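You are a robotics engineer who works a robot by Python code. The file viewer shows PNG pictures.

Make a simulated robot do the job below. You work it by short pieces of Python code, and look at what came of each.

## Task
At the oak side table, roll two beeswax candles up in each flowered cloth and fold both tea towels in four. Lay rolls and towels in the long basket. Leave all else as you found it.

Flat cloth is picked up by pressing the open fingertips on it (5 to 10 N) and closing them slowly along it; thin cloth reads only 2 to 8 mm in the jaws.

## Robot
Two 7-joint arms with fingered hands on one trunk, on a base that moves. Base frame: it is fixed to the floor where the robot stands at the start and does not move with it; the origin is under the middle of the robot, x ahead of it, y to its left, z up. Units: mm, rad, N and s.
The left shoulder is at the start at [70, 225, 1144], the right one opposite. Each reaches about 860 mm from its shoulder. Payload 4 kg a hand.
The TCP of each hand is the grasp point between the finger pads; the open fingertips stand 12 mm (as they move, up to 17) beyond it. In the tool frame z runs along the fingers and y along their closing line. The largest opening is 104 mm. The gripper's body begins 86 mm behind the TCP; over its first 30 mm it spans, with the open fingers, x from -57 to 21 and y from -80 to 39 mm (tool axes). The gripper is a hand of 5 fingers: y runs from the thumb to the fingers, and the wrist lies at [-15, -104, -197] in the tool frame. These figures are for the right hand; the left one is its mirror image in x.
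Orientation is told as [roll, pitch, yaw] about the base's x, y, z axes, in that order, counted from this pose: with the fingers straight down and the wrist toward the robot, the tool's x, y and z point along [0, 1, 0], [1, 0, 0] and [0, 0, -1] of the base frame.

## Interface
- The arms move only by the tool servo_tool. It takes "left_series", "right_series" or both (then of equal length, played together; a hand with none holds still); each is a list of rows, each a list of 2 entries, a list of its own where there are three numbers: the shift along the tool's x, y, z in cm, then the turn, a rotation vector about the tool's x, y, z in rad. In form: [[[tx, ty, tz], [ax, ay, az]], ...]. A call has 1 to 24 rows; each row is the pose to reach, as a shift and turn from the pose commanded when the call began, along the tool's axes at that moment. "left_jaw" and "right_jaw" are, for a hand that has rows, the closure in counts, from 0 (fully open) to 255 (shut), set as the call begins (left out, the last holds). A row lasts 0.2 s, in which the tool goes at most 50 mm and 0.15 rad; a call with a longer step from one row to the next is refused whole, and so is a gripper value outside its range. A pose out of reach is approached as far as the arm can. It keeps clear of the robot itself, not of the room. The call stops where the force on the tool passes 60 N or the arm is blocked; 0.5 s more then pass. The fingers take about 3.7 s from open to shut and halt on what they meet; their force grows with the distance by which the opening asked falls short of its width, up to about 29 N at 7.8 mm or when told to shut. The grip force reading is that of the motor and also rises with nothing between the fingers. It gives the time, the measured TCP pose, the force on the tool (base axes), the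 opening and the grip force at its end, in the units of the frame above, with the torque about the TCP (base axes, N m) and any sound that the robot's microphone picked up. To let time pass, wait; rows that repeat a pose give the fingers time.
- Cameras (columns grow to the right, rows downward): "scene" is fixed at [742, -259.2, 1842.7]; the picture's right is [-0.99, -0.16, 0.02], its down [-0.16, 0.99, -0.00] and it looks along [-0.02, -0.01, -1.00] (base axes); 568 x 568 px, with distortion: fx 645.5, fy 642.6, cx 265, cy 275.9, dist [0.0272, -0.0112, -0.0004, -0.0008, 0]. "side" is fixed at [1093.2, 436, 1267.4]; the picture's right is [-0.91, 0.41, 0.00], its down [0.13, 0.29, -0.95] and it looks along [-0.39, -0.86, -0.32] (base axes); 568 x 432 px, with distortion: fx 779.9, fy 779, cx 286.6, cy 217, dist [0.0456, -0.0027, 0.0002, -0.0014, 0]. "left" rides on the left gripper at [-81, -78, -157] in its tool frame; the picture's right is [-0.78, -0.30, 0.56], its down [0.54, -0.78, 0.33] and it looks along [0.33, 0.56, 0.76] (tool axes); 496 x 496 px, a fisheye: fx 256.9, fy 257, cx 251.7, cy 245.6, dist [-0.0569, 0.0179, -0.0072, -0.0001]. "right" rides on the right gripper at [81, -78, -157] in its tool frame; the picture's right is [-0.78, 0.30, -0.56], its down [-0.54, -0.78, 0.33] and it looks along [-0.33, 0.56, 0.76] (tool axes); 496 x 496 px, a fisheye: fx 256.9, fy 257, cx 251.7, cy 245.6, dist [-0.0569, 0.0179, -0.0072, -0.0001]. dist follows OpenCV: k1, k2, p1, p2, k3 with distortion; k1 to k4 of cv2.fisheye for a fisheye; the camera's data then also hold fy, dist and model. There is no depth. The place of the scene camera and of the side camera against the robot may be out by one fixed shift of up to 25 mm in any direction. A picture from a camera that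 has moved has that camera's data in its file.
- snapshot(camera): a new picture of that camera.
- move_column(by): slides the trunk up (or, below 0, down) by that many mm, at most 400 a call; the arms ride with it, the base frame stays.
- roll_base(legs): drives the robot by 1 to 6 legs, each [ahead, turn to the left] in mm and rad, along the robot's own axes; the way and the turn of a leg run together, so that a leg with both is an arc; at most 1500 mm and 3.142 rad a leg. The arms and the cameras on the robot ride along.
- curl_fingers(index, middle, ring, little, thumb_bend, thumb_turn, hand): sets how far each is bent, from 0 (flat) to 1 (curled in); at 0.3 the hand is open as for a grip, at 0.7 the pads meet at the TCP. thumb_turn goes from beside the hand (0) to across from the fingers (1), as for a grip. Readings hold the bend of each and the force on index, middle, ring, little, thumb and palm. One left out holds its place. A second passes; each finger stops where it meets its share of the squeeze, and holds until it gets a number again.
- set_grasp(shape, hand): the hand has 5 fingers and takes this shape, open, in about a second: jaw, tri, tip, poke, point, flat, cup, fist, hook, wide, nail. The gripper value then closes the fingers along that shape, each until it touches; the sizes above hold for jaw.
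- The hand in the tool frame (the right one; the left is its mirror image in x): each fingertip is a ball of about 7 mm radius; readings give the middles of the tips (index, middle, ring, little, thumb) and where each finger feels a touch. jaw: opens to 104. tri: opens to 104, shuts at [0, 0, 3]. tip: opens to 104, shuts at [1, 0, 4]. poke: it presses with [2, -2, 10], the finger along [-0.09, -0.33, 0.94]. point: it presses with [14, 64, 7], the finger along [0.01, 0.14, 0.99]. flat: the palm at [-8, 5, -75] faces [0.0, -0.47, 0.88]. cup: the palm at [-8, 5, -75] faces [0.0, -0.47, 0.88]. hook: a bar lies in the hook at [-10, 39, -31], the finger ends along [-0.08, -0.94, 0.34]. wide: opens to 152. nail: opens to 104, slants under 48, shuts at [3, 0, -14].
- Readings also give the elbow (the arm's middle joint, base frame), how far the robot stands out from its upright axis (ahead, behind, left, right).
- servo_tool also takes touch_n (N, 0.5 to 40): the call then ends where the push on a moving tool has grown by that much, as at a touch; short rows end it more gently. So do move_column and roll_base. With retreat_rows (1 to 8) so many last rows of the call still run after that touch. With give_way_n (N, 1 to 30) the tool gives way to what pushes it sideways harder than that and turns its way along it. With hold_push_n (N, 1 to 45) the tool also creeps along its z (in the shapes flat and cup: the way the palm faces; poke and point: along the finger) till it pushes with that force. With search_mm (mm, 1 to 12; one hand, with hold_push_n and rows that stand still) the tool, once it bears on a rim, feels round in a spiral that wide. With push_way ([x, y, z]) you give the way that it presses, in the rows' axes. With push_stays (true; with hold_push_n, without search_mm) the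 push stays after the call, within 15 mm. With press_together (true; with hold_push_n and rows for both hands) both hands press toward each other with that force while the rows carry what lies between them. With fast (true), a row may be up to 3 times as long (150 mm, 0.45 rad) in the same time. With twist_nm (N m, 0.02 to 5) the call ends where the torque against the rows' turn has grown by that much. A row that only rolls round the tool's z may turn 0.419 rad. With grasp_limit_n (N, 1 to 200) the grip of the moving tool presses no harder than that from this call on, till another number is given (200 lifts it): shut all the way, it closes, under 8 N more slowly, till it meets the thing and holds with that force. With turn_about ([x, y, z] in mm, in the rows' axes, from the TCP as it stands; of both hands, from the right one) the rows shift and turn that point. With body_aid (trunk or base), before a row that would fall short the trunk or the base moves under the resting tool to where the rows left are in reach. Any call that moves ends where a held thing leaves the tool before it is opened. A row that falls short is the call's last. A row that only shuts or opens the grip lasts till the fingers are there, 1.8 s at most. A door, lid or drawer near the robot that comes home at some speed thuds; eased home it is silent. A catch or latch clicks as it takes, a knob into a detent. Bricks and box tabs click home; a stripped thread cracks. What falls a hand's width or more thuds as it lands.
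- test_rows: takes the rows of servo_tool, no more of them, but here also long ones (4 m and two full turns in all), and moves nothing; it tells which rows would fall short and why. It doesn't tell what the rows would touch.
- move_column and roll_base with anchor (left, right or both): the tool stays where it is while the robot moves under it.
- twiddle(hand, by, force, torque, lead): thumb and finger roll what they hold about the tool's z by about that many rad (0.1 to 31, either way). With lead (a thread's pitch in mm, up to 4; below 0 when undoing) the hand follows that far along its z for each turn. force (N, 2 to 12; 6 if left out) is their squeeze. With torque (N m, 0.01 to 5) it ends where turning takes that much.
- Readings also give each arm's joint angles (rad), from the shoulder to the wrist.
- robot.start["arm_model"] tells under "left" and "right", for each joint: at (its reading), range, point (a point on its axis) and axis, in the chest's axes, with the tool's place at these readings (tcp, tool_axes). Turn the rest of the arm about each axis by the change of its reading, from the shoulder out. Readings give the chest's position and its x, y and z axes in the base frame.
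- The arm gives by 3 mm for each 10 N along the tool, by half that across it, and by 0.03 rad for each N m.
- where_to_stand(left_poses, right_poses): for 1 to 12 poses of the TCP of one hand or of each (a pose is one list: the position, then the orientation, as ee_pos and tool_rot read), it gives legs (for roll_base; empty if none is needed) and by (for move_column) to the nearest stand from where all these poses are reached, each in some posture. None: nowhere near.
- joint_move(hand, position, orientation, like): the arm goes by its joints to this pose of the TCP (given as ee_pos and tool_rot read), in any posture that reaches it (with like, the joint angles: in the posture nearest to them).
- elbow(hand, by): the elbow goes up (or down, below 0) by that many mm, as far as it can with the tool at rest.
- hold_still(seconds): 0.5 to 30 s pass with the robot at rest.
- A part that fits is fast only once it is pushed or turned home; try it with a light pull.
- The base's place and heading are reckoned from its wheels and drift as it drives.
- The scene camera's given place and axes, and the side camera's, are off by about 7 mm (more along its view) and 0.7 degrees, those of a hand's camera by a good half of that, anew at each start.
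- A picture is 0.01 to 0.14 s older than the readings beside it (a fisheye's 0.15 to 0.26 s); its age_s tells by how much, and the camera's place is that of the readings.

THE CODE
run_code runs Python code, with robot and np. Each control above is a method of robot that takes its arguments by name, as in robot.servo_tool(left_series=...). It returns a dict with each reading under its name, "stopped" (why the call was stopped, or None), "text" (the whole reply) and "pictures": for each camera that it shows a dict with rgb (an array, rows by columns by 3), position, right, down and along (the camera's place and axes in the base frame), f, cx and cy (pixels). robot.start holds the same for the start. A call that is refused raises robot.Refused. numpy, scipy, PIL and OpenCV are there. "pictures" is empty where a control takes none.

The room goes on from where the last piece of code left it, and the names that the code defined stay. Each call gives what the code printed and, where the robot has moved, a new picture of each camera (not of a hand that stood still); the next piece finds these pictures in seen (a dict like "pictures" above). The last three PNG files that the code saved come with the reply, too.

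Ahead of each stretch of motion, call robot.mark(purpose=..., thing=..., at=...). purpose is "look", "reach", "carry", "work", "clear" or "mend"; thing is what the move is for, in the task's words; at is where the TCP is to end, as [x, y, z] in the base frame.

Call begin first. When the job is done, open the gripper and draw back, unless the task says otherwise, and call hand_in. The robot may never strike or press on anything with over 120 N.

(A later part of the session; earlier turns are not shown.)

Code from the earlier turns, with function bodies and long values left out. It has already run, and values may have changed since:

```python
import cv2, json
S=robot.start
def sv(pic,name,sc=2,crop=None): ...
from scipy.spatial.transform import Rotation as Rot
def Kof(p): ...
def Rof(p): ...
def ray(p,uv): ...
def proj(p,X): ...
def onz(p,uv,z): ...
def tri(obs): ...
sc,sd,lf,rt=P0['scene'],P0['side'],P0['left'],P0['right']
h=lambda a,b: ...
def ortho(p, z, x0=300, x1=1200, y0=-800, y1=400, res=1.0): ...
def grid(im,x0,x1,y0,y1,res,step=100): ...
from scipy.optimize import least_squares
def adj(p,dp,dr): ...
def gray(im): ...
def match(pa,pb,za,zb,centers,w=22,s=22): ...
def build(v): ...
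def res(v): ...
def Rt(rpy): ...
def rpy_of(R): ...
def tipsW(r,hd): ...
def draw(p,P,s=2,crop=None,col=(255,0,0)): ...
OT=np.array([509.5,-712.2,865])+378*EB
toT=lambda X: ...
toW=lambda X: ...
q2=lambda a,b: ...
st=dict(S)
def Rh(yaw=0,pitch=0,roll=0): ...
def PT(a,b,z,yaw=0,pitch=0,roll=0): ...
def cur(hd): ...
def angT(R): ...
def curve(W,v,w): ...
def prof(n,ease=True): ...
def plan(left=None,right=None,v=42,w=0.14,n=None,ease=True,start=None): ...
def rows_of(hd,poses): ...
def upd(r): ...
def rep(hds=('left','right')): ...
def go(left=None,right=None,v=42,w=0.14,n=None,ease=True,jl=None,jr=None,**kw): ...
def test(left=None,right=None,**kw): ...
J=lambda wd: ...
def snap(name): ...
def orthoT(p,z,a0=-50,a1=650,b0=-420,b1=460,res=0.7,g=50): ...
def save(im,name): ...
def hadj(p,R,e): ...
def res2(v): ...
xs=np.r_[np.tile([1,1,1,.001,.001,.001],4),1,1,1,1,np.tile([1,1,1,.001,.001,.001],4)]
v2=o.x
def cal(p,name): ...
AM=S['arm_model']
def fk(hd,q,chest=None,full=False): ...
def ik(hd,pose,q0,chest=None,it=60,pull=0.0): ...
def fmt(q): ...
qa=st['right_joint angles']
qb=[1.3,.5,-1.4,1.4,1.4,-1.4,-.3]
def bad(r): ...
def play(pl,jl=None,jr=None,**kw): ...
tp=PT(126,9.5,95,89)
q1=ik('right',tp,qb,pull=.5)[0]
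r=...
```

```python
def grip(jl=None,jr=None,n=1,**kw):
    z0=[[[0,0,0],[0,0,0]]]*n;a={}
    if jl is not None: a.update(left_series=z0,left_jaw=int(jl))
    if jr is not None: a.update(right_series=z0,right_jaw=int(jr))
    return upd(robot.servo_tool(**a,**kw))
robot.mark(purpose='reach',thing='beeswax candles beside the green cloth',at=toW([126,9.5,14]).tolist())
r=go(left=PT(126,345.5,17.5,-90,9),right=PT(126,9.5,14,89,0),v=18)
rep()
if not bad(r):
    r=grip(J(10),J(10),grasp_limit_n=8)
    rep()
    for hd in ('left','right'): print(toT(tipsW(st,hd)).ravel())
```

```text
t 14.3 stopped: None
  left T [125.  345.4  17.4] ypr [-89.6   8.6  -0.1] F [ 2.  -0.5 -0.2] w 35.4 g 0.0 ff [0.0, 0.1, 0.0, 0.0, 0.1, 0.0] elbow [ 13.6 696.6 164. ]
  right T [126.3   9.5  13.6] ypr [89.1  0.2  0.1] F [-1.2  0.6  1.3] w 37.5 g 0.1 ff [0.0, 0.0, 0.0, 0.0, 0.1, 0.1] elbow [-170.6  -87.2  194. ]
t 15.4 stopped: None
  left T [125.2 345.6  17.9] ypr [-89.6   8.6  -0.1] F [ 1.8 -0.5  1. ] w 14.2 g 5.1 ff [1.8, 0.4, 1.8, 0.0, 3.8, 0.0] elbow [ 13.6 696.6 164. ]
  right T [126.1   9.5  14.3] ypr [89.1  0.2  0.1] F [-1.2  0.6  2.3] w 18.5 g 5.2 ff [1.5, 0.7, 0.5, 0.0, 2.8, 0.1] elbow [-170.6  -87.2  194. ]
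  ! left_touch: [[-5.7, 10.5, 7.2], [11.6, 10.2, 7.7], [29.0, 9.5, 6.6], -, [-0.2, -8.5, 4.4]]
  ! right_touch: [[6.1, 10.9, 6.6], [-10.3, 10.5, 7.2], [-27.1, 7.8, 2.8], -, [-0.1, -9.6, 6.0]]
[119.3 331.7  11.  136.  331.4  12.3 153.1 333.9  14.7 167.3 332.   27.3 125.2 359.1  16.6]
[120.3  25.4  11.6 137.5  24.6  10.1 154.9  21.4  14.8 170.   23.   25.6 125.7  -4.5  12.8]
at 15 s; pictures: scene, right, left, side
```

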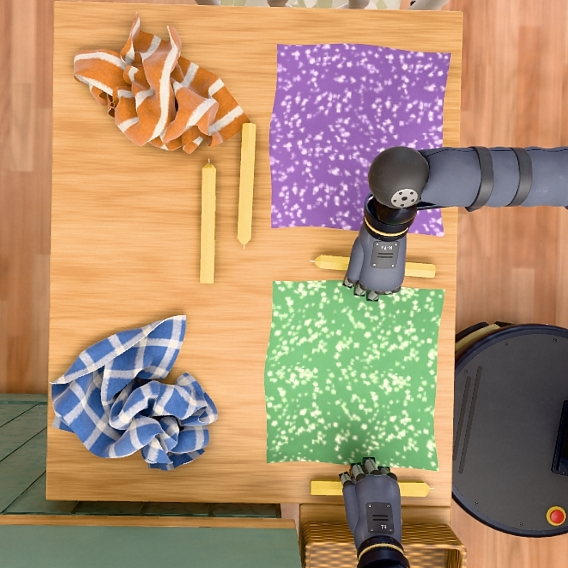

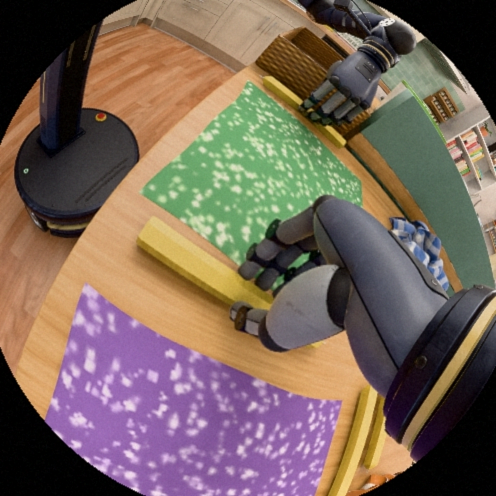

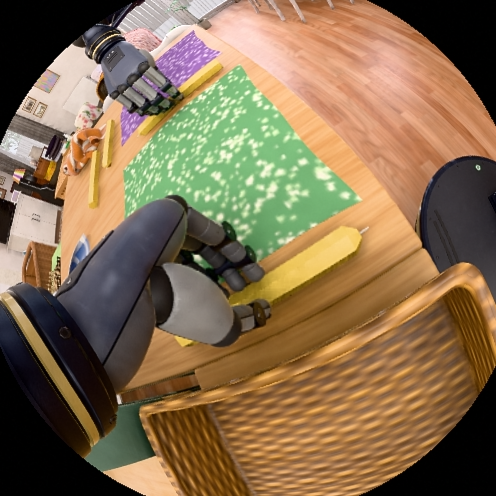

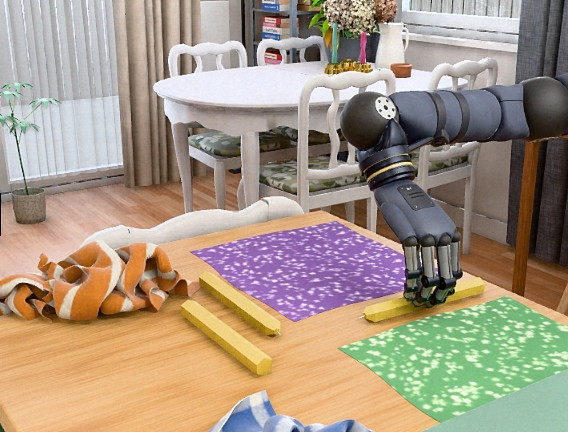

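```python
def cand_axis(p,z,near,R=110):
    """axis of yellow things in the scene picture near a T point"""
    im=orthoT(p,z,near[0]-R,near[0]+R,near[1]-R,near[1]+R,.5,0).astype(int)
    m=(im[...,0]>200)&(im[...,1]>195)&(im[...,0]-im[...,2]>85)&(im[...,0]-im[...,1]<40)
    m=cv2.morphologyEx(m.astype(np.uint8),cv2.MORPH_OPEN,np.ones((7,7),np.uint8))
    vv,uu=np.nonzero(m);P=np.c_[near[0]+R-vv*.5,near[1]+R-uu*.5];return P
scn=cal(seen['scene'],'scene')
for nm,c in (('B',(126,10)),('A',(126,346))):
    P=cand_axis(scn,12,c);P=P[abs(P[:,1]-c[1])<22];k=np.polyfit(P[:,0]-c[0],P[:,1],1);print(nm,len(P),'angle',np.degrees(np.arctan(k[0])),'b',k[1],P[:,0].min(),P[:,0].max())
    if nm=='B': dB=np.degrees(np.arctan(k[0]))
yB=89.1-90-dB
print(yB)
robot.mark(purpose='carry',thing='beeswax candle onto the green cloth',at=toW([158,181,16]).tolist())
r=go(right=[PT(128,14,45,85),PT(148,130,58,30),PT(158,179,40,yB+2),PT(158,181,22,yB)],left=[PT(125,343,50,-90,9)],v=36,w=0.135)
rep()
```

```text
B 5746 angle -3.2210189412435466 b 10.268729744261305 38.0 214.5
A 3765 angle 3.01525687166092 b 350.0991017685515 37.5 201.0
2.321018941243541
t 16.3 stopped: stopped in row 3 (right hand): the held thing left the tool; the commanded pose is now the measured one
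  left T [125.3 345.5  23. ] ypr [-89.5   8.7  -0.1] F [ 1.8 -0.6  1. ] w 11.9 g 5.0 ff [0.5, 0.0, 0.0, 0.1, 1.5, 0.0] elbow [ 15.4 695.3 166. ]
  right T [130.8  27.2  50.5] ypr [76.9 -0.2 -0.2] F [-0.2  0.2 -0.7] w 12.8 g 0.1 ff [0.1, 0.0, 0.0, 0.0, 0.0, 0.0] elbow [-185.7  -98.9  202. ]
  ! left_touch: [[-6.0, 5.4, 6.5], -, -, -, [0.7, -7.3, 8.1]]
at 16 s; pictures: scene, right, left, side
```

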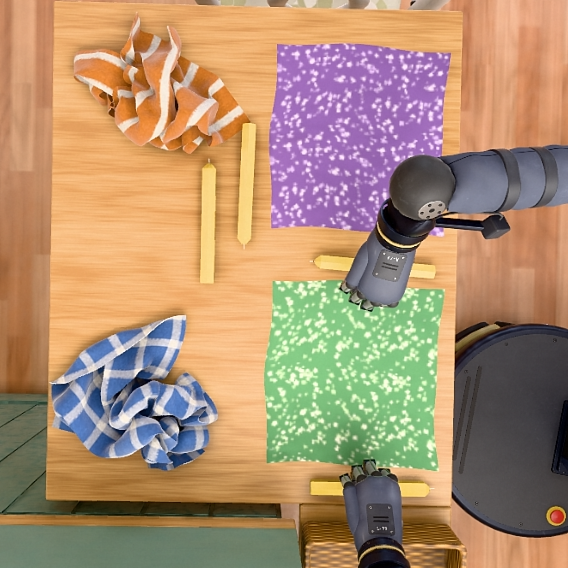

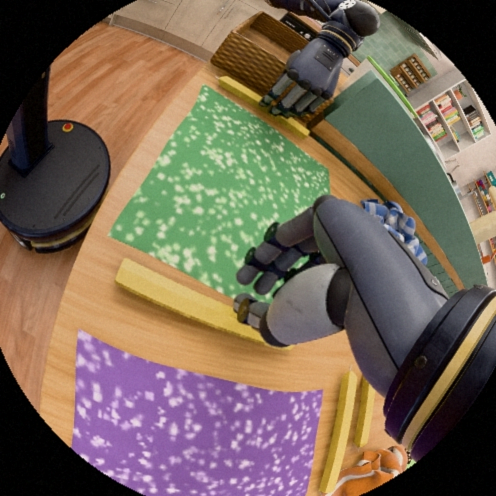

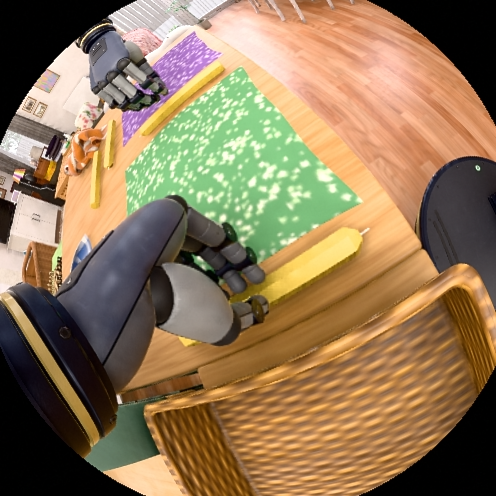

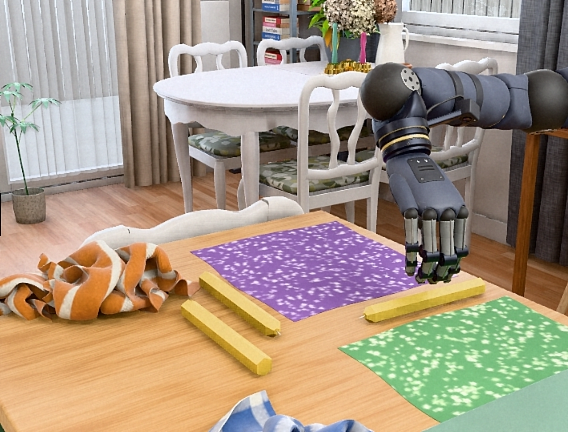

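```python
scn=cal(seen['scene'],'scene')
for nm,c in (('B',(126,10)),('A',(126,346))):
    P=cand_axis(scn,8,c);P=P[abs(P[:,1]-c[1])<22]
    for lo,hi in ((50,65),(185,200)):
        Q=P[(P[:,0]>lo)&(P[:,0]<hi)];print(nm,Q.mean(0) if len(Q) else None,np.ptp(Q[:,1]) if len(Q) else 0)
robot.mark(purpose='mend',thing='beeswax candles beside the green cloth',at=toW([126,10,10]).tolist())
r=go(left=[PT(125.5,345,24,-90,7),PT(126,345,19,-90,6)],right=[PT(127,11,34,86),PT(126,10,17,87)],v=9,w=.06,jl=J(38),jr=J(38));rep()
r=go(right=PT(126,10,2,87),v=2,ease=False,touch_n=5);rep(['right']);print(toT(tipsW(st,'right')).ravel())
r=go(left=PT(126,345,4,-90,6),v=2,ease=False,touch_n=5);rep(['left']);print(toT(tipsW(st,'left')).ravel())
```

```text
B [57.5 15. ] 20.0
B [192.8   7. ] 19.0
A [ 57.1 347.3] 19.0
A None 0
t 18.1 stopped: None
  left T [126.  344.4  18.9] ypr [-90.    5.8  -0.1] F [ 1.1 -0.7  0.5] w 36.5 g 0.0 ff [0.0, 0.0, 0.1, 0.0, 0.0, 0.0] elbow [ 10.5 702.1 159. ]
  right T [126.5   9.9  17. ] ypr [87.2  0.1  0.2] F [0.3 1.3 1.8] w 38.6 g 0.0 ff [0.0, 0.0, 0.0, 0.0, 0.0, 0.0] elbow [-172.8  -87.8  192. ]
t 19.9 stopped: None
  right T [125.8  10.6   6.3] ypr [86.9 -0.2 -0.4] F [1.  1.1 4.7] w 38.9 g 0.1 ff [0.1, 0.1, 0.1, 0.0, 1.7, 0.0] elbow [-175.9  -88.3  187. ]
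  ! right_touch: [-, -, -, -, [3.4, -31.3, 11.8]]
[121.7  37.    2.1 138.2  36.1   3.3 155.4  34.8   6.6 170.6  36.4  20.  124.8 -16.5   2.9]
t 22.1 stopped: stopped in row 8 (left hand): the force on the tool changed by as much as was asked; the commanded pose now lies on the row's line, as far along as the tool got
  left T [126.6 344.7   9.7] ypr [-90.    5.7  -0.1] F [ 1.  -0.6  2.3] w 38.2 g 0.1 ff [0.3, 0.1, 0.0, 0.1, 0.0, 0.0] elbow [  8.5 702.5 155. ]
  ! left_touch: [[-10.8, 27.1, 12.3], -, -, -, -]
[118.9 319.    3.7 137.4 318.9   3.3 154.3 318.7   7.1 169.7 315.8  19.  126.6 371.6   9.5]
at 22 s; pictures: scene, right, left, side
```

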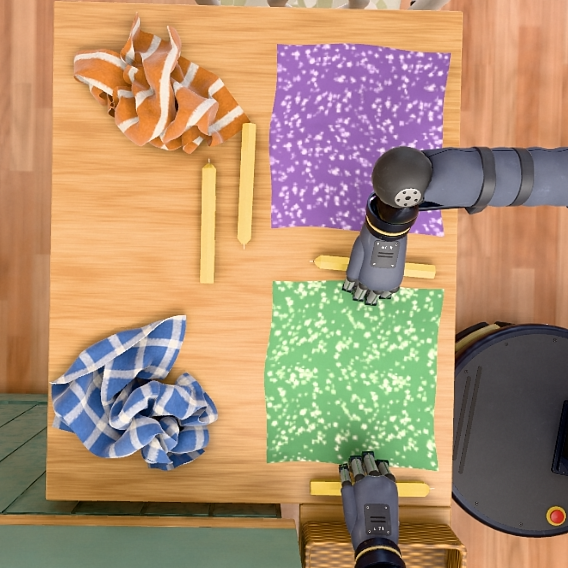

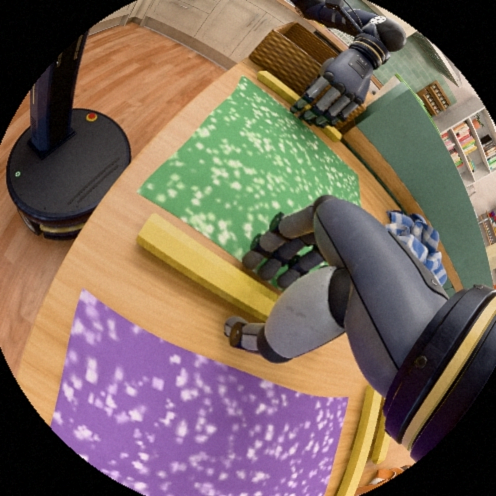

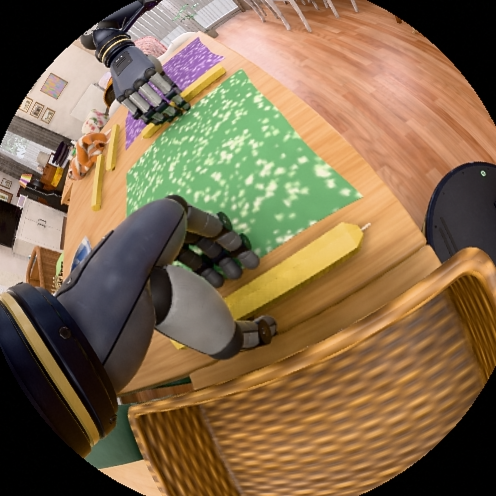

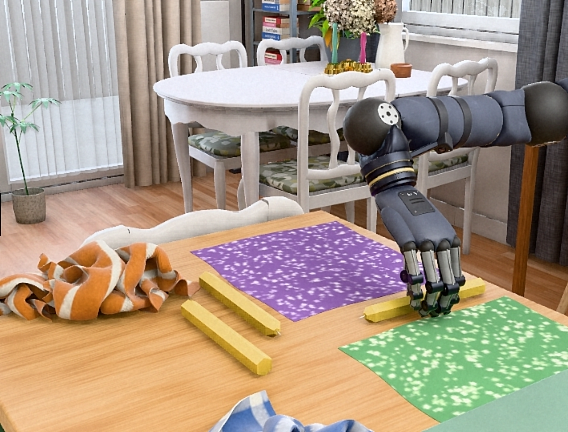

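```python
OT=np.array([OT[0],OT[1],859.6]);Z=859.6
def res3(v): return np.r_[res2(v),(v[27]-861.3)/0.5]
o=least_squares(res3,v2,loss='soft_l1',x_scale=xs);v3=o.x
print(v3[24:28]);
for i in range(4): print(v3[6*i:6*i+3],np.degrees(v3[6*i+3:6*i+6]))
CAL={'scene':(v3[0:3]+v3[24:27],v3[3:6]),'side':(v3[6:9]+v3[24:27],v3[9:12])}
HC={'left':v3[12:18],'right':v3[18:24]}
sc0=cal(sc,'scene')
print('table',toT(onz(sc0,[h(926,25),h(110,2),h(93,998),h(905,900)],Z)).ravel())
print('green',toT(onz(sc0,[h(546,563),h(534,926),h(876,941),h(889,579)],Z+1.5)).ravel())
robot.mark(purpose='reach',thing='beeswax candles beside the green cloth',at=toW([126,9,13]).tolist())
r=go(left=PT(126,345,15.2,-90,5.5),right=PT(126,8.5,13,87),n=1)
r=grip(J(8),J(8),grasp_limit_n=12);rep()
for hd in ('left','right'): print(toT(tipsW(st,hd)).ravel())
```

```text
[  1.9 -10.7   5.1 861.4]
[ 1.8 -1.1 -0.1] [ 0.9 -0.4  1.2]
[-1.4 -0.3  1. ] [-0.2 -0.   0.2]
[1.5 1.2 4.3] [ 0. -0. -0.]
[-4.4  2.7  3.6] [-0.2  0.1 -0. ]
table [   2.6 -380.8   -0.   620.7 -380.4    0.   618.1  377.4   -0.     0.   289.7    0. ]
green [281.7  36.8   1.5 284.1 315.8   1.5  21.9 321.4   1.5  18.9  42.8   1.5]
t 24.1 stopped: None
  left T [125.6 345.5  15.3] ypr [-90.    5.8  -0. ] F [ 1.4 -0.9  1.8] w 20.5 g 12.2 ff [5.5, 1.9, 1.5, 0.0, 8.7, 0.1] elbow [  7.7 703.6 160.4]
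  right T [126.2   8.1  12.4] ypr [86.9  0.   0. ] F [0.7 0.1 1.7] w 14.7 g 11.7 ff [7.1, 3.3, 2.1, 0.0, 12.6, 0.1] elbow [-174.8  -87.5  193.4]
  ! left_touch: [[-6.1, 13.1, 2.2], [11.6, 11.8, 1.8], [27.3, 11.5, 2.7], -, [-1.1, -11.5, 4.1]]
  ! right_touch: [[6.3, 12.6, 1.6], [-10.0, 9.8, 0.7], [-26.5, 9.3, 2.2], -, [1.6, -12.8, 2.2]]
[119.7 329.8   9.1 136.1 329.8  10.4 152.1 329.9  13.7 168.7 329.1  26.1 124.2 361.3  15.1]
[121.2  23.9   8.8 138.3  21.8   8.  154.7  21.2  12.2 169.8  17.3  25.3 123.8 -10.7   8.9]
at 24 s; pictures: scene, right, left, side
```

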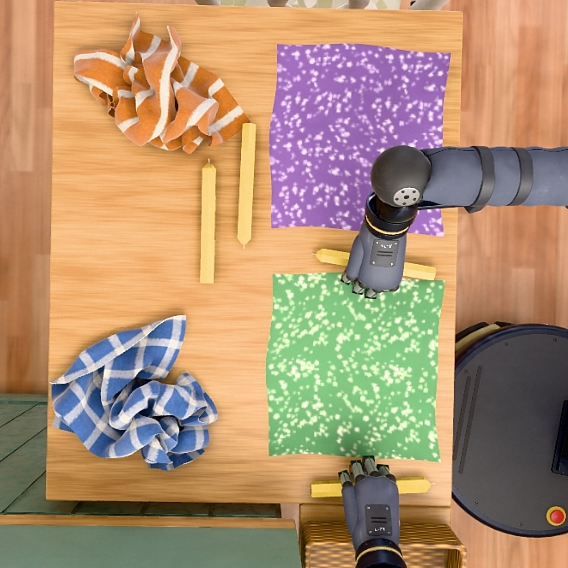

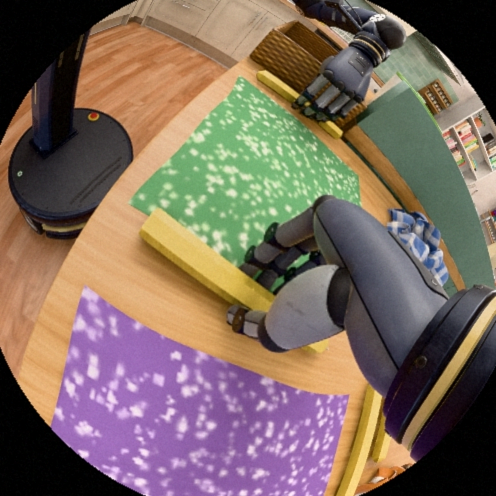

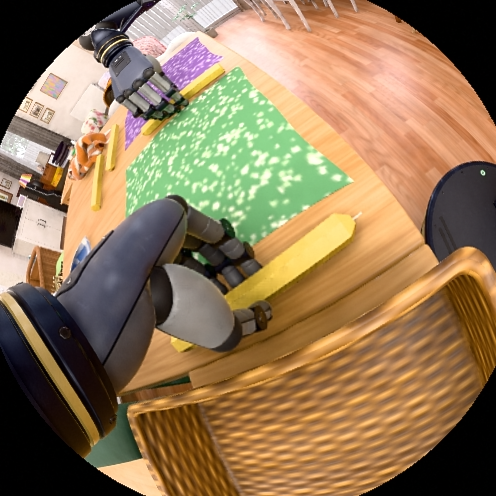

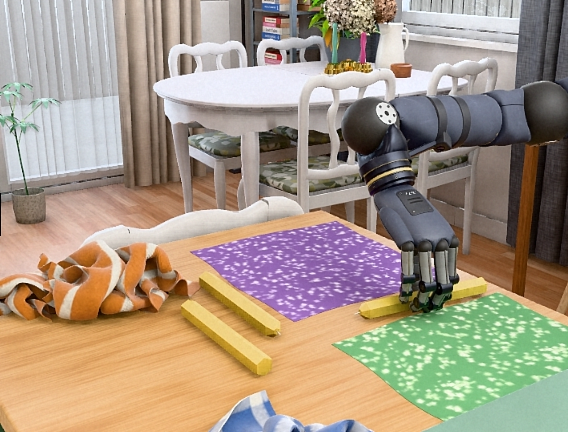

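```python
sv(seen['right'],'a.png',5,(120,180,360,380))
sv(seen['side'],'b.png',6,(320,250,520,360))
save(orthoT(cal(seen['scene'],'scene'),2,-20,330,-80,420,.45),'c.png')
```

```text
at 24 s; pictures: a.png, b.png, c.png
```

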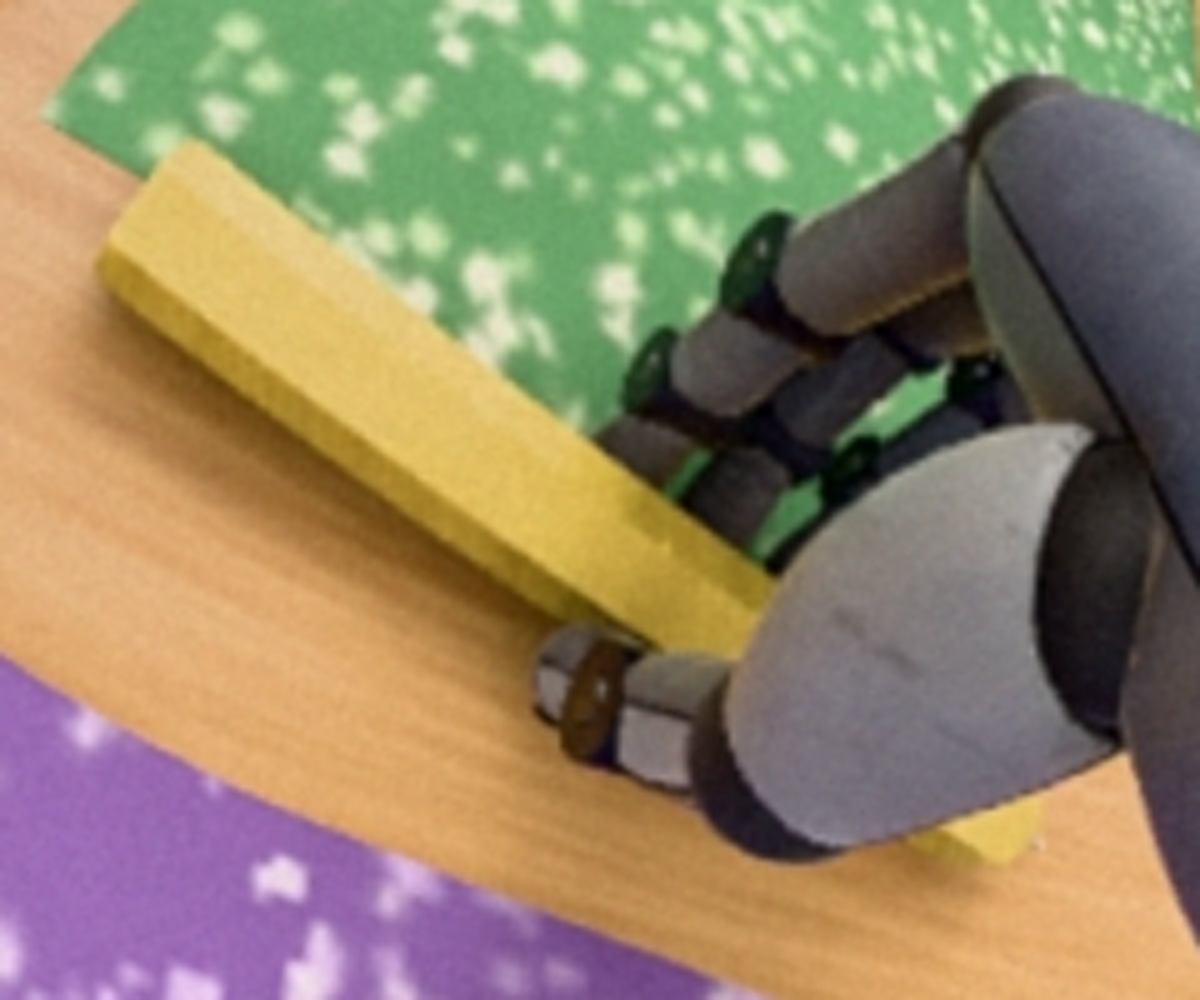

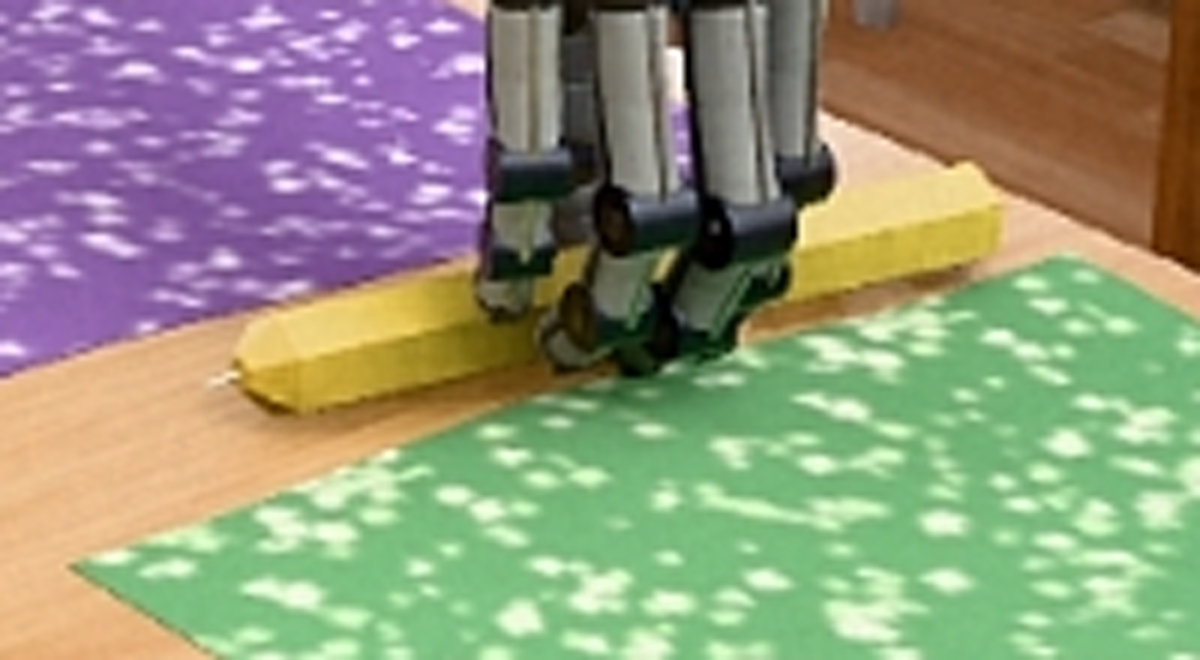

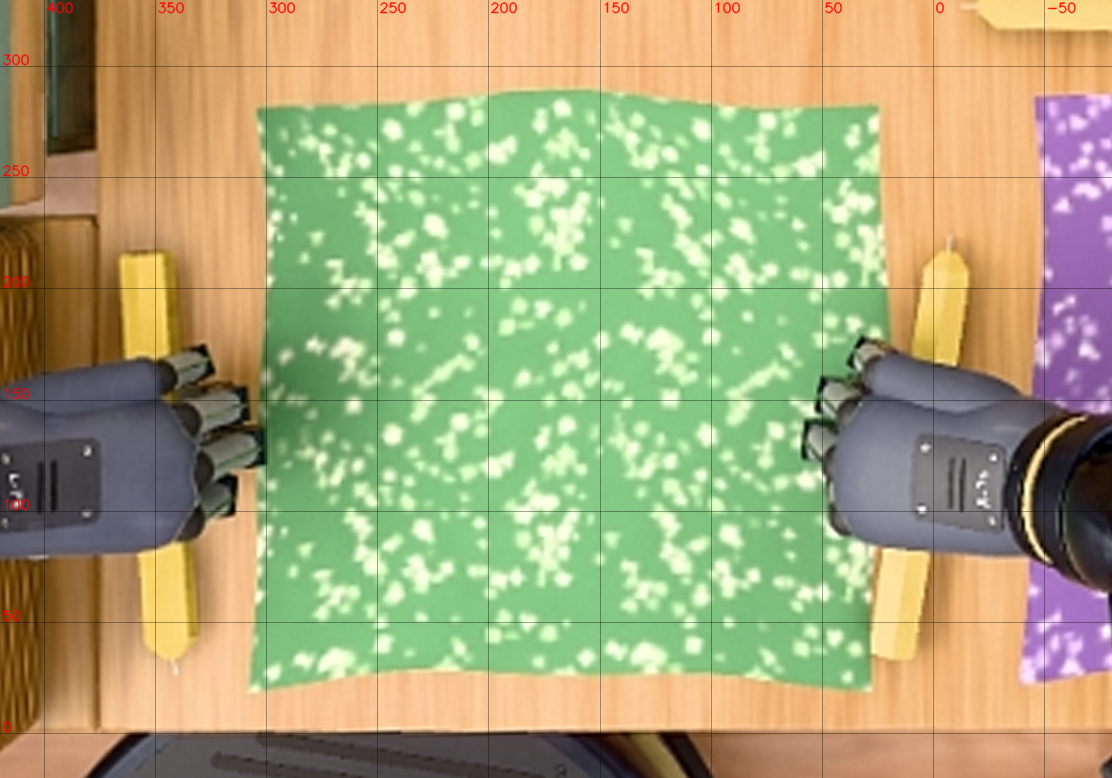

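```python
robot.mark(purpose='carry',thing='beeswax candle onto the green cloth',at=toW([158,165,17]).tolist())
r=go(right=[PT(127,11,45,85),PT(148,120,58,32),PT(158,163,36,6),PT(158,165,17,4.4)],left=[PT(125,344,45,-90,6)],v=30,w=0.12)
rep()
save(orthoT(snap('scene'),10,-20,330,-80,420,.45),'c.png')
```

```text
t 27.4 stopped: None
  left T [126.1 343.9  44. ] ypr [-90.    5.8   0.4] F [ 0.2 -0.3 -1.9] w 18.6 g 12.3 ff [5.9, 2.6, 1.5, 0.1, 9.6, 0.0] elbow [ 14.4 701.5 172.4]
  right T [157.8 164.8  15.6] ypr [ 4.4  0.1 -0.2] F [ 0.8 -0.5  0.3] w 14.5 g 11.6 ff [7.0, 3.2, 1.8, 0.0, 11.8, 0.1] elbow [-165.3  -72.8  172.4]
  ! left_touch: [[-6.0, 10.5, 2.1], [11.5, 10.5, 1.6], [27.7, 10.1, 1.8], -, [-0.2, -10.7, 4.0]]
  ! right_touch: [[5.6, 10.7, 2.4], [-10.3, 9.9, 0.2], [-26.9, 8.4, 2.0], -, [0.4, -13.1, 1.7]]
at 27 s; pictures: scene, right, left, side, c.png
```

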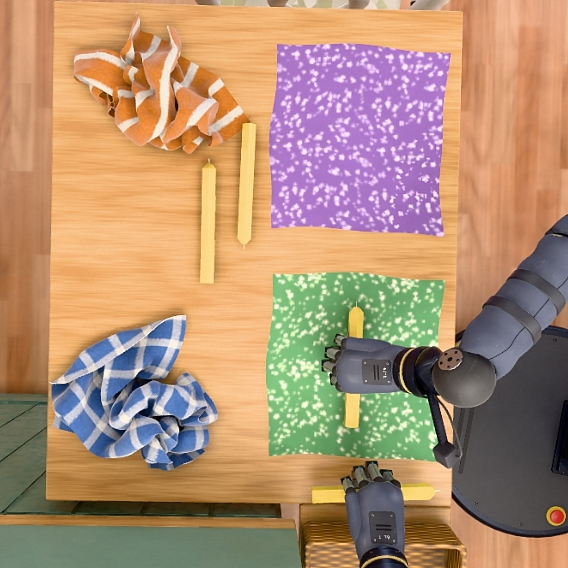

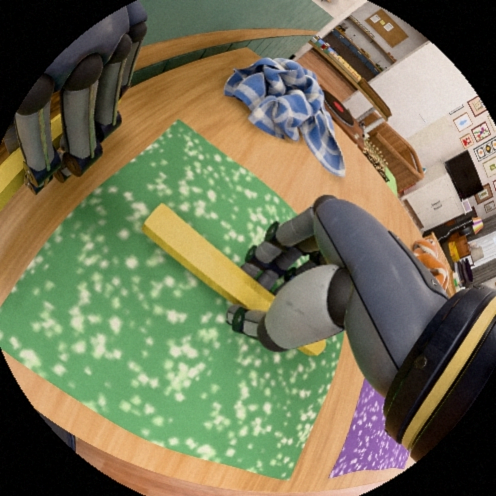

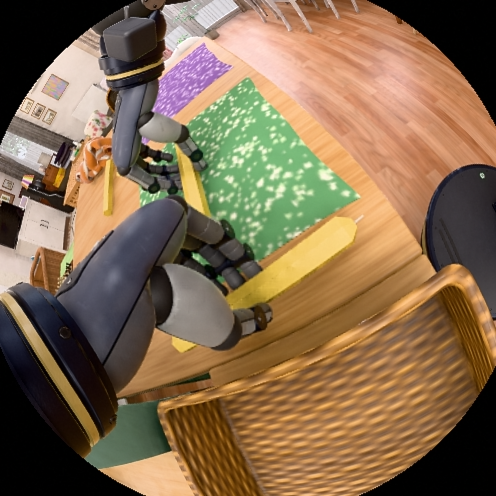

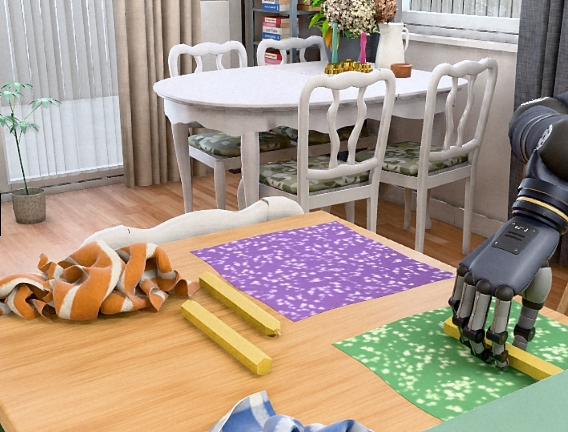

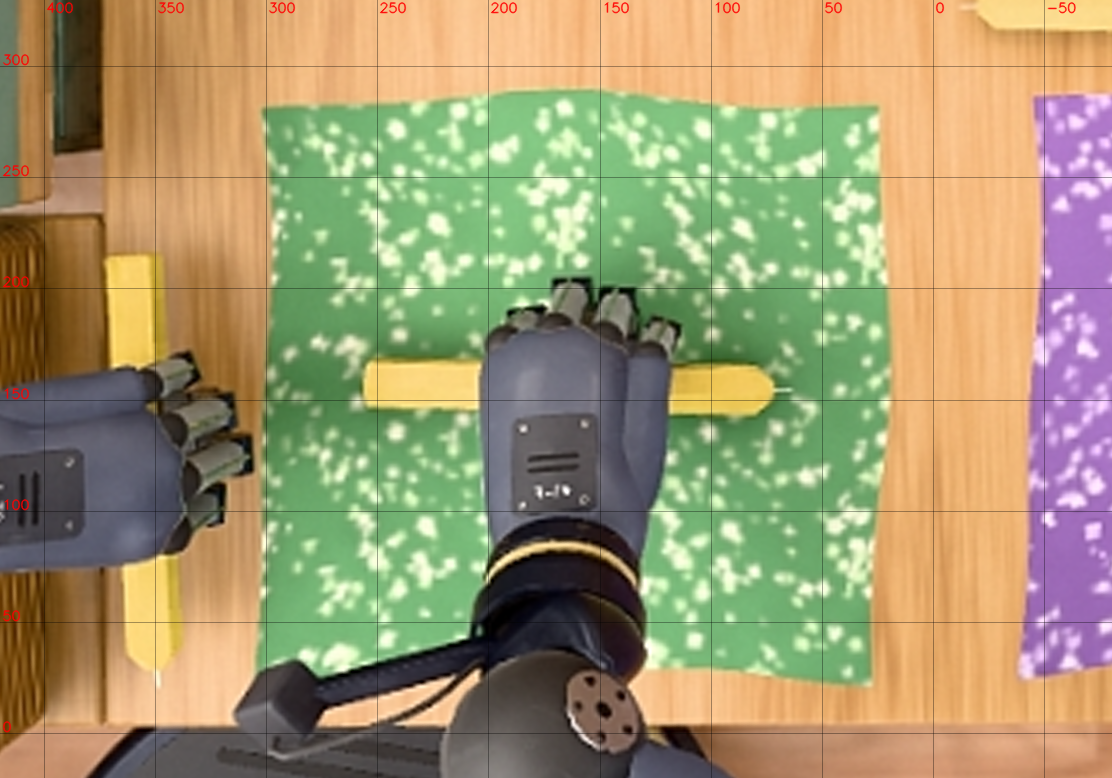

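```python
def join(*pls):
    hs=set().union(*[p.keys() for p in pls]);out={hd:[] for hd in hs};last={hd:cur(hd) for hd in hs}
    for p in pls:
        n=len(next(iter(p.values())))
        for hd in hs:
            out[hd]+=p.get(hd,[last[hd]]*n);last[hd]=out[hd][-1]
    return out
def overlay(pa,pb,delay):
    (ha,A),=pa.items();(hb,B),=pb.items();B=[cur(hb)]*delay+B;n=max(len(A),len(B))
    return {ha:A+[A[-1]]*(n-len(A)),hb:B+[B[-1]]*(n-len(B))}
robot.mark(purpose='clear',thing='beeswax candle on the green cloth',at=toW([70,-30,70]).tolist())
r=grip(jr=J(36))
robot.mark(purpose='carry',thing='second beeswax candle onto the green cloth',at=toW([116,164,19]).tolist())
pl=overlay(plan(right=[PT(156,162,50,4),PT(120,70,72,8),PT(70,-25,70,10)],v=36),plan(left=[PT(122,300,56,-66,4),PT(115,195,52,-12,1),PT(115,165,36,-3.2,0)],v=30,w=.12),3)
r=play(pl);rep()
save(orthoT(snap('scene'),10,-20,330,-80,420,.45),'c.png')
```

```text
t 32.7 stopped: None
  left T [114.  164.4  35.3] ypr [-3.5  0.2  0.5] F [ 0.5  0.4 -0.3] w 18.6 g 12.1 ff [5.7, 2.7, 1.6, 0.1, 9.5, 0.0] elbow [  8.3 492.8 196.4]
  right T [ 70.3 -25.2  69.7] ypr [9.9 0.3 0.2] F [ 0.6  0.3 -1.2] w 34.6 g 0.1 ff [0.0, 0.1, 0.1, 0.1, 0.1, 0.0] elbow [-324.1 -153.7  245.4]
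  ! left_touch: [[-5.7, 11.1, 1.6], [10.5, 11.1, 2.3], [26.9, 9.7, 1.7], -, [-0.1, -11.6, 4.0]]
at 33 s; pictures: scene, right, left, side, c.png
```

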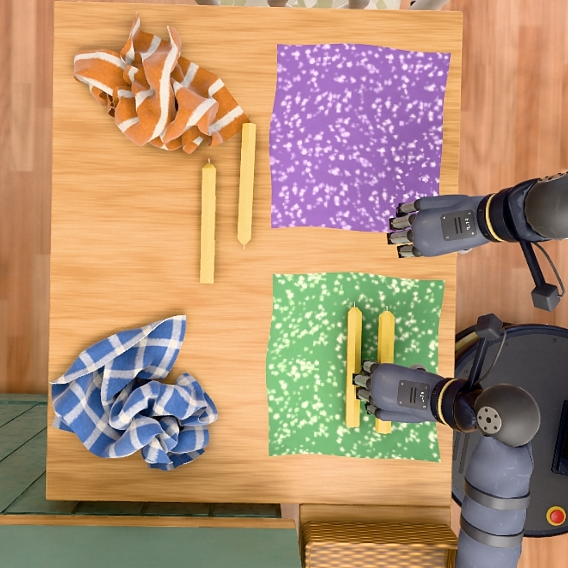

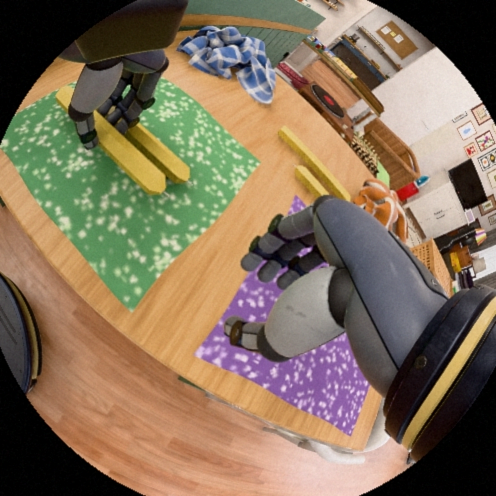

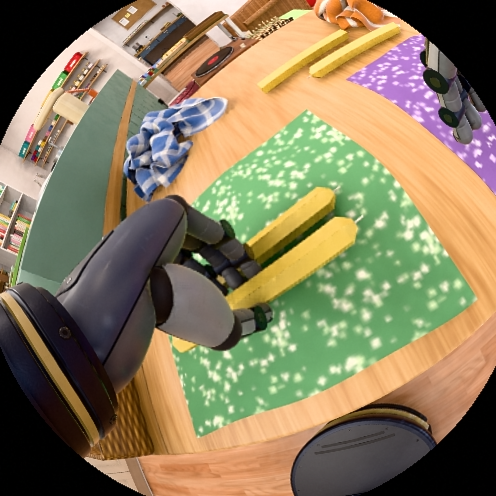

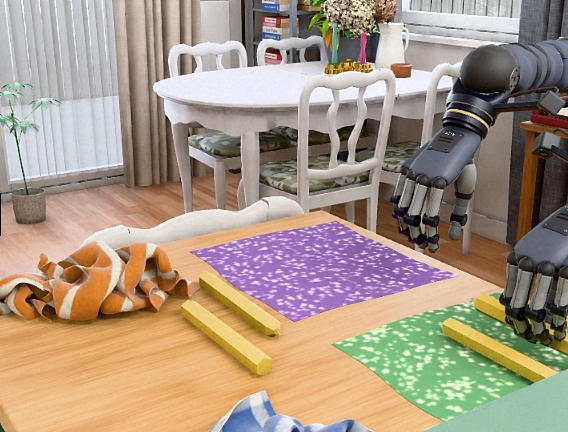

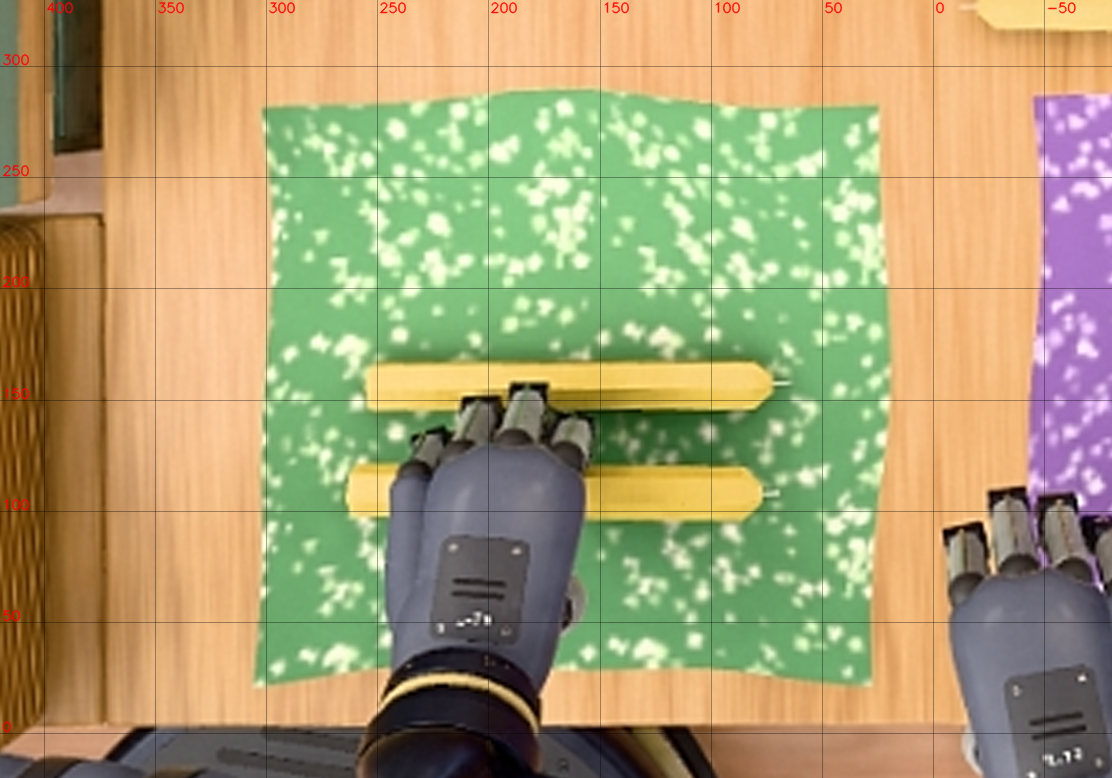

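```python
def at_tip(hd,i,Tp,R): return (toW(Tp)-R@np.array(st[hd+'_fingertips'][i]),R)
r=go(left=PT(112,161,16,-3.3,0),v=8);rep(['left'])
r=grip(jl=J(29));rep(['left'])
tp=toT(tipsW(st,'left'));print(tp.ravel())
th=tp[4]
robot.mark(purpose='work',thing='push the two beeswax candles together',at=toW([135,161,26]).tolist())
W=[at_tip('left',4,[th[0],th[1],13],Rh(-3,-17)),at_tip('left',4,[th[0]+2,th[1],13],Rh(-3,-33)),at_tip('left',4,[116.5,th[1],12.5],Rh(-3,-34))]
r=go(left=W,v=7,w=.13);rep(['left']);print(toT(tipsW(st,'left')).ravel())
save(orthoT(snap('scene'),12,-20,330,-80,420,.45),'c.png')
```

```text
t 33.6 stopped: None
  left T [112.6 161.1  16.9] ypr [-3.   0.1  0. ] F [ 0.9 -0.   1. ] w 18.5 g 12.1 ff [5.3, 3.5, 1.8, 0.0, 9.9, 0.0] elbow [ 10.3 492.5 205.4]
  ! left_touch: [[-6.3, 10.6, 2.0], [11.3, 10.9, 0.9], [27.5, 9.8, 0.6], -, [0.6, -10.8, 4.0]]
t 34.6 stopped: None
  left T [112.6 161.3  16.4] ypr [-3.   0.2 -0. ] F [ 0.8 -0.   0.6] w 26.3 g 0.1 ff [0.1, 0.2, 0.0, 0.0, 0.1, 0.0] elbow [ 10.3 492.5 204.4]
[133.4 154.4  12.5 133.2 172.9  13.6 134.2 188.3  16.3 134.4 203.3  28.3  91.3 162.3  14.1]
t 37.1 stopped: None
  left T [132.4 161.6  25.9] ypr [ -2.8 -34.2  -0.1] F [-0.6 -1.4 -1.2] w 28.1 g 0.0 ff [0.0, 0.1, 0.0, 0.0, 0.2, 0.0] elbow [-12.  492.1 147.4]
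[151.7 154.8  34.6 152.6 172.   34.  152.4 188.4  38.6 147.2 204.   49.2 114.8 163.4   9.9]
at 37 s; pictures: scene, left, side, c.png
```

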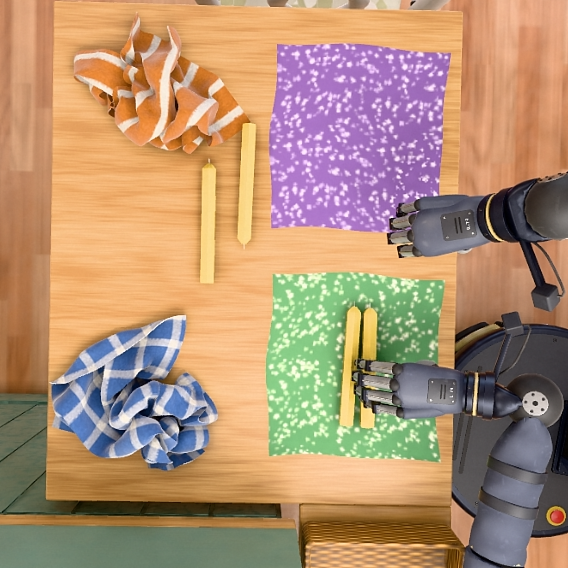

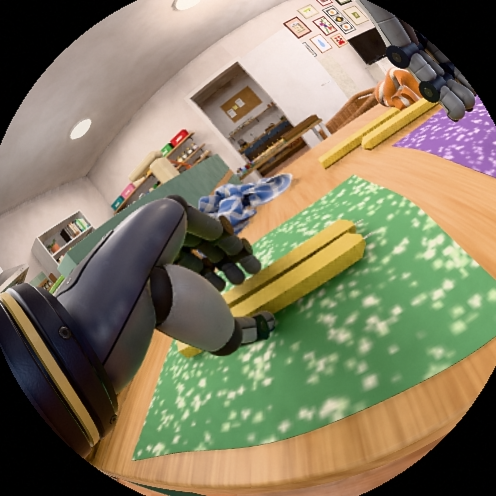

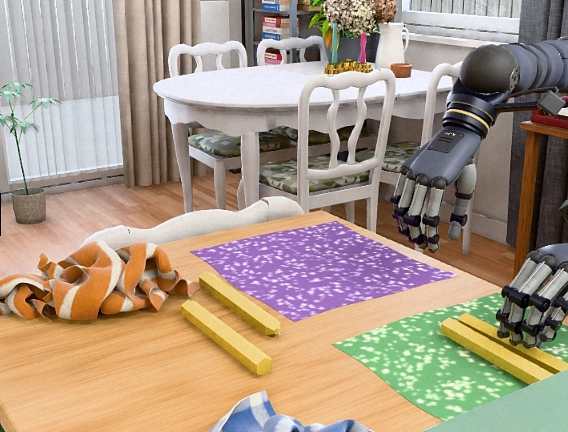

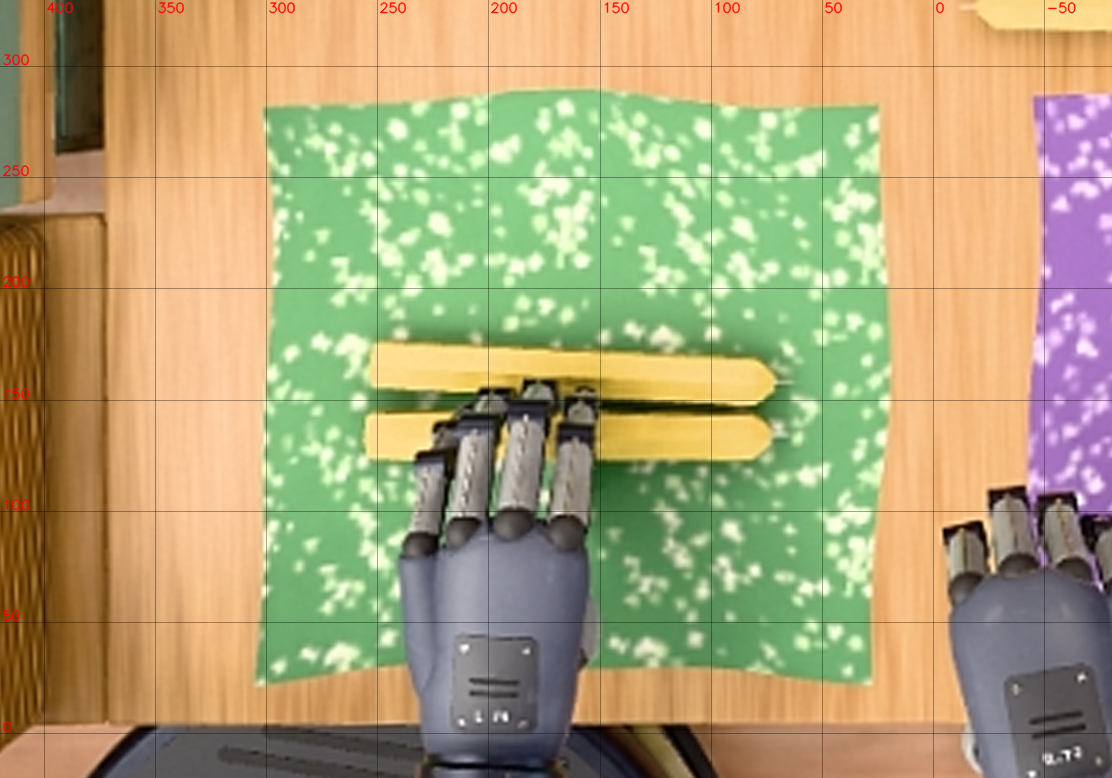

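```python
robot.mark(purpose='reach',thing='near edge of the green flowered cloth',at=toW([63,164,13]).tolist())
BC=164
Lp=PT(63,BC+88,17,-12,-1.5,-3);Rp=PT(63,BC-88,17,12,-1.5,3)
pl=plan(left=[PT(118,168,40,-4,-29),PT(75,235,48,-10,-8,-2),PT(63,BC+88,30,-12,-1.5,-3),Lp],right=[PT(66,20,60,11,0,1),PT(63,BC-92,38,12,-1.5,3),Rp],v=20,w=.12)
r=play(pl,jl=J(42),jr=J(42));rep()
if not bad(r):
    z0=[[[0,0,0],[0,0,0]]]*5
    r=upd(robot.servo_tool(left_series=z0,right_series=z0,hold_push_n=6));rep()
    for hd in ('left','right'): print(toT(tipsW(st,hd)).ravel())
```

```text
t 39.3 stopped: None
  left T [ 62.9 252.   16.9] ypr [-12.4  -1.5  -3.3] F [-0.3  0.2  1.1] w 39.4 g 0.1 ff [0.1, 0.0, 0.0, 0.1, 0.0, 0.0] elbow [  9.1 599.1 136.4]
  right T [63.5 76.5 17.3] ypr [11.9 -1.7  3.1] F [1.  1.3 1.3] w 40.5 g 0.1 ff [0.0, 0.0, 0.0, 0.0, 0.0, 0.0] elbow [-297.4 -144.8  212.4]
t 40.8 stopped: None
  left T [ 63.4 250.5  13.7] ypr [-12.4  -1.7  -3.2] F [0.1 0.8 4.1] w 41.2 g 0.1 ff [0.1, 0.0, 0.0, 0.0, 0.0, 0.1] elbow [  8.2 599.2 134.4]
  right T [62.5 75.7 12.7] ypr [11.9 -1.7  3.2] F [ 1.7 -0.5  4.6] w 40.8 g 0.1 ff [0.0, 0.1, 0.0, 0.1, 0.0, 0.0] elbow [-297.2 -143.8  210.4]
[ 89.2 238.4  11.3  92.8 254.4  10.3  96.3 271.5  13.3 101.4 286.7  24.7  35.  257.1   9.5]
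[ 89.2  86.8  10.4  92.5  70.3   9.2  95.8  53.5  10.7 101.8  40.3  23.9  34.7  69.6   8.2]
at 41 s; pictures: scene, right, left, side
```

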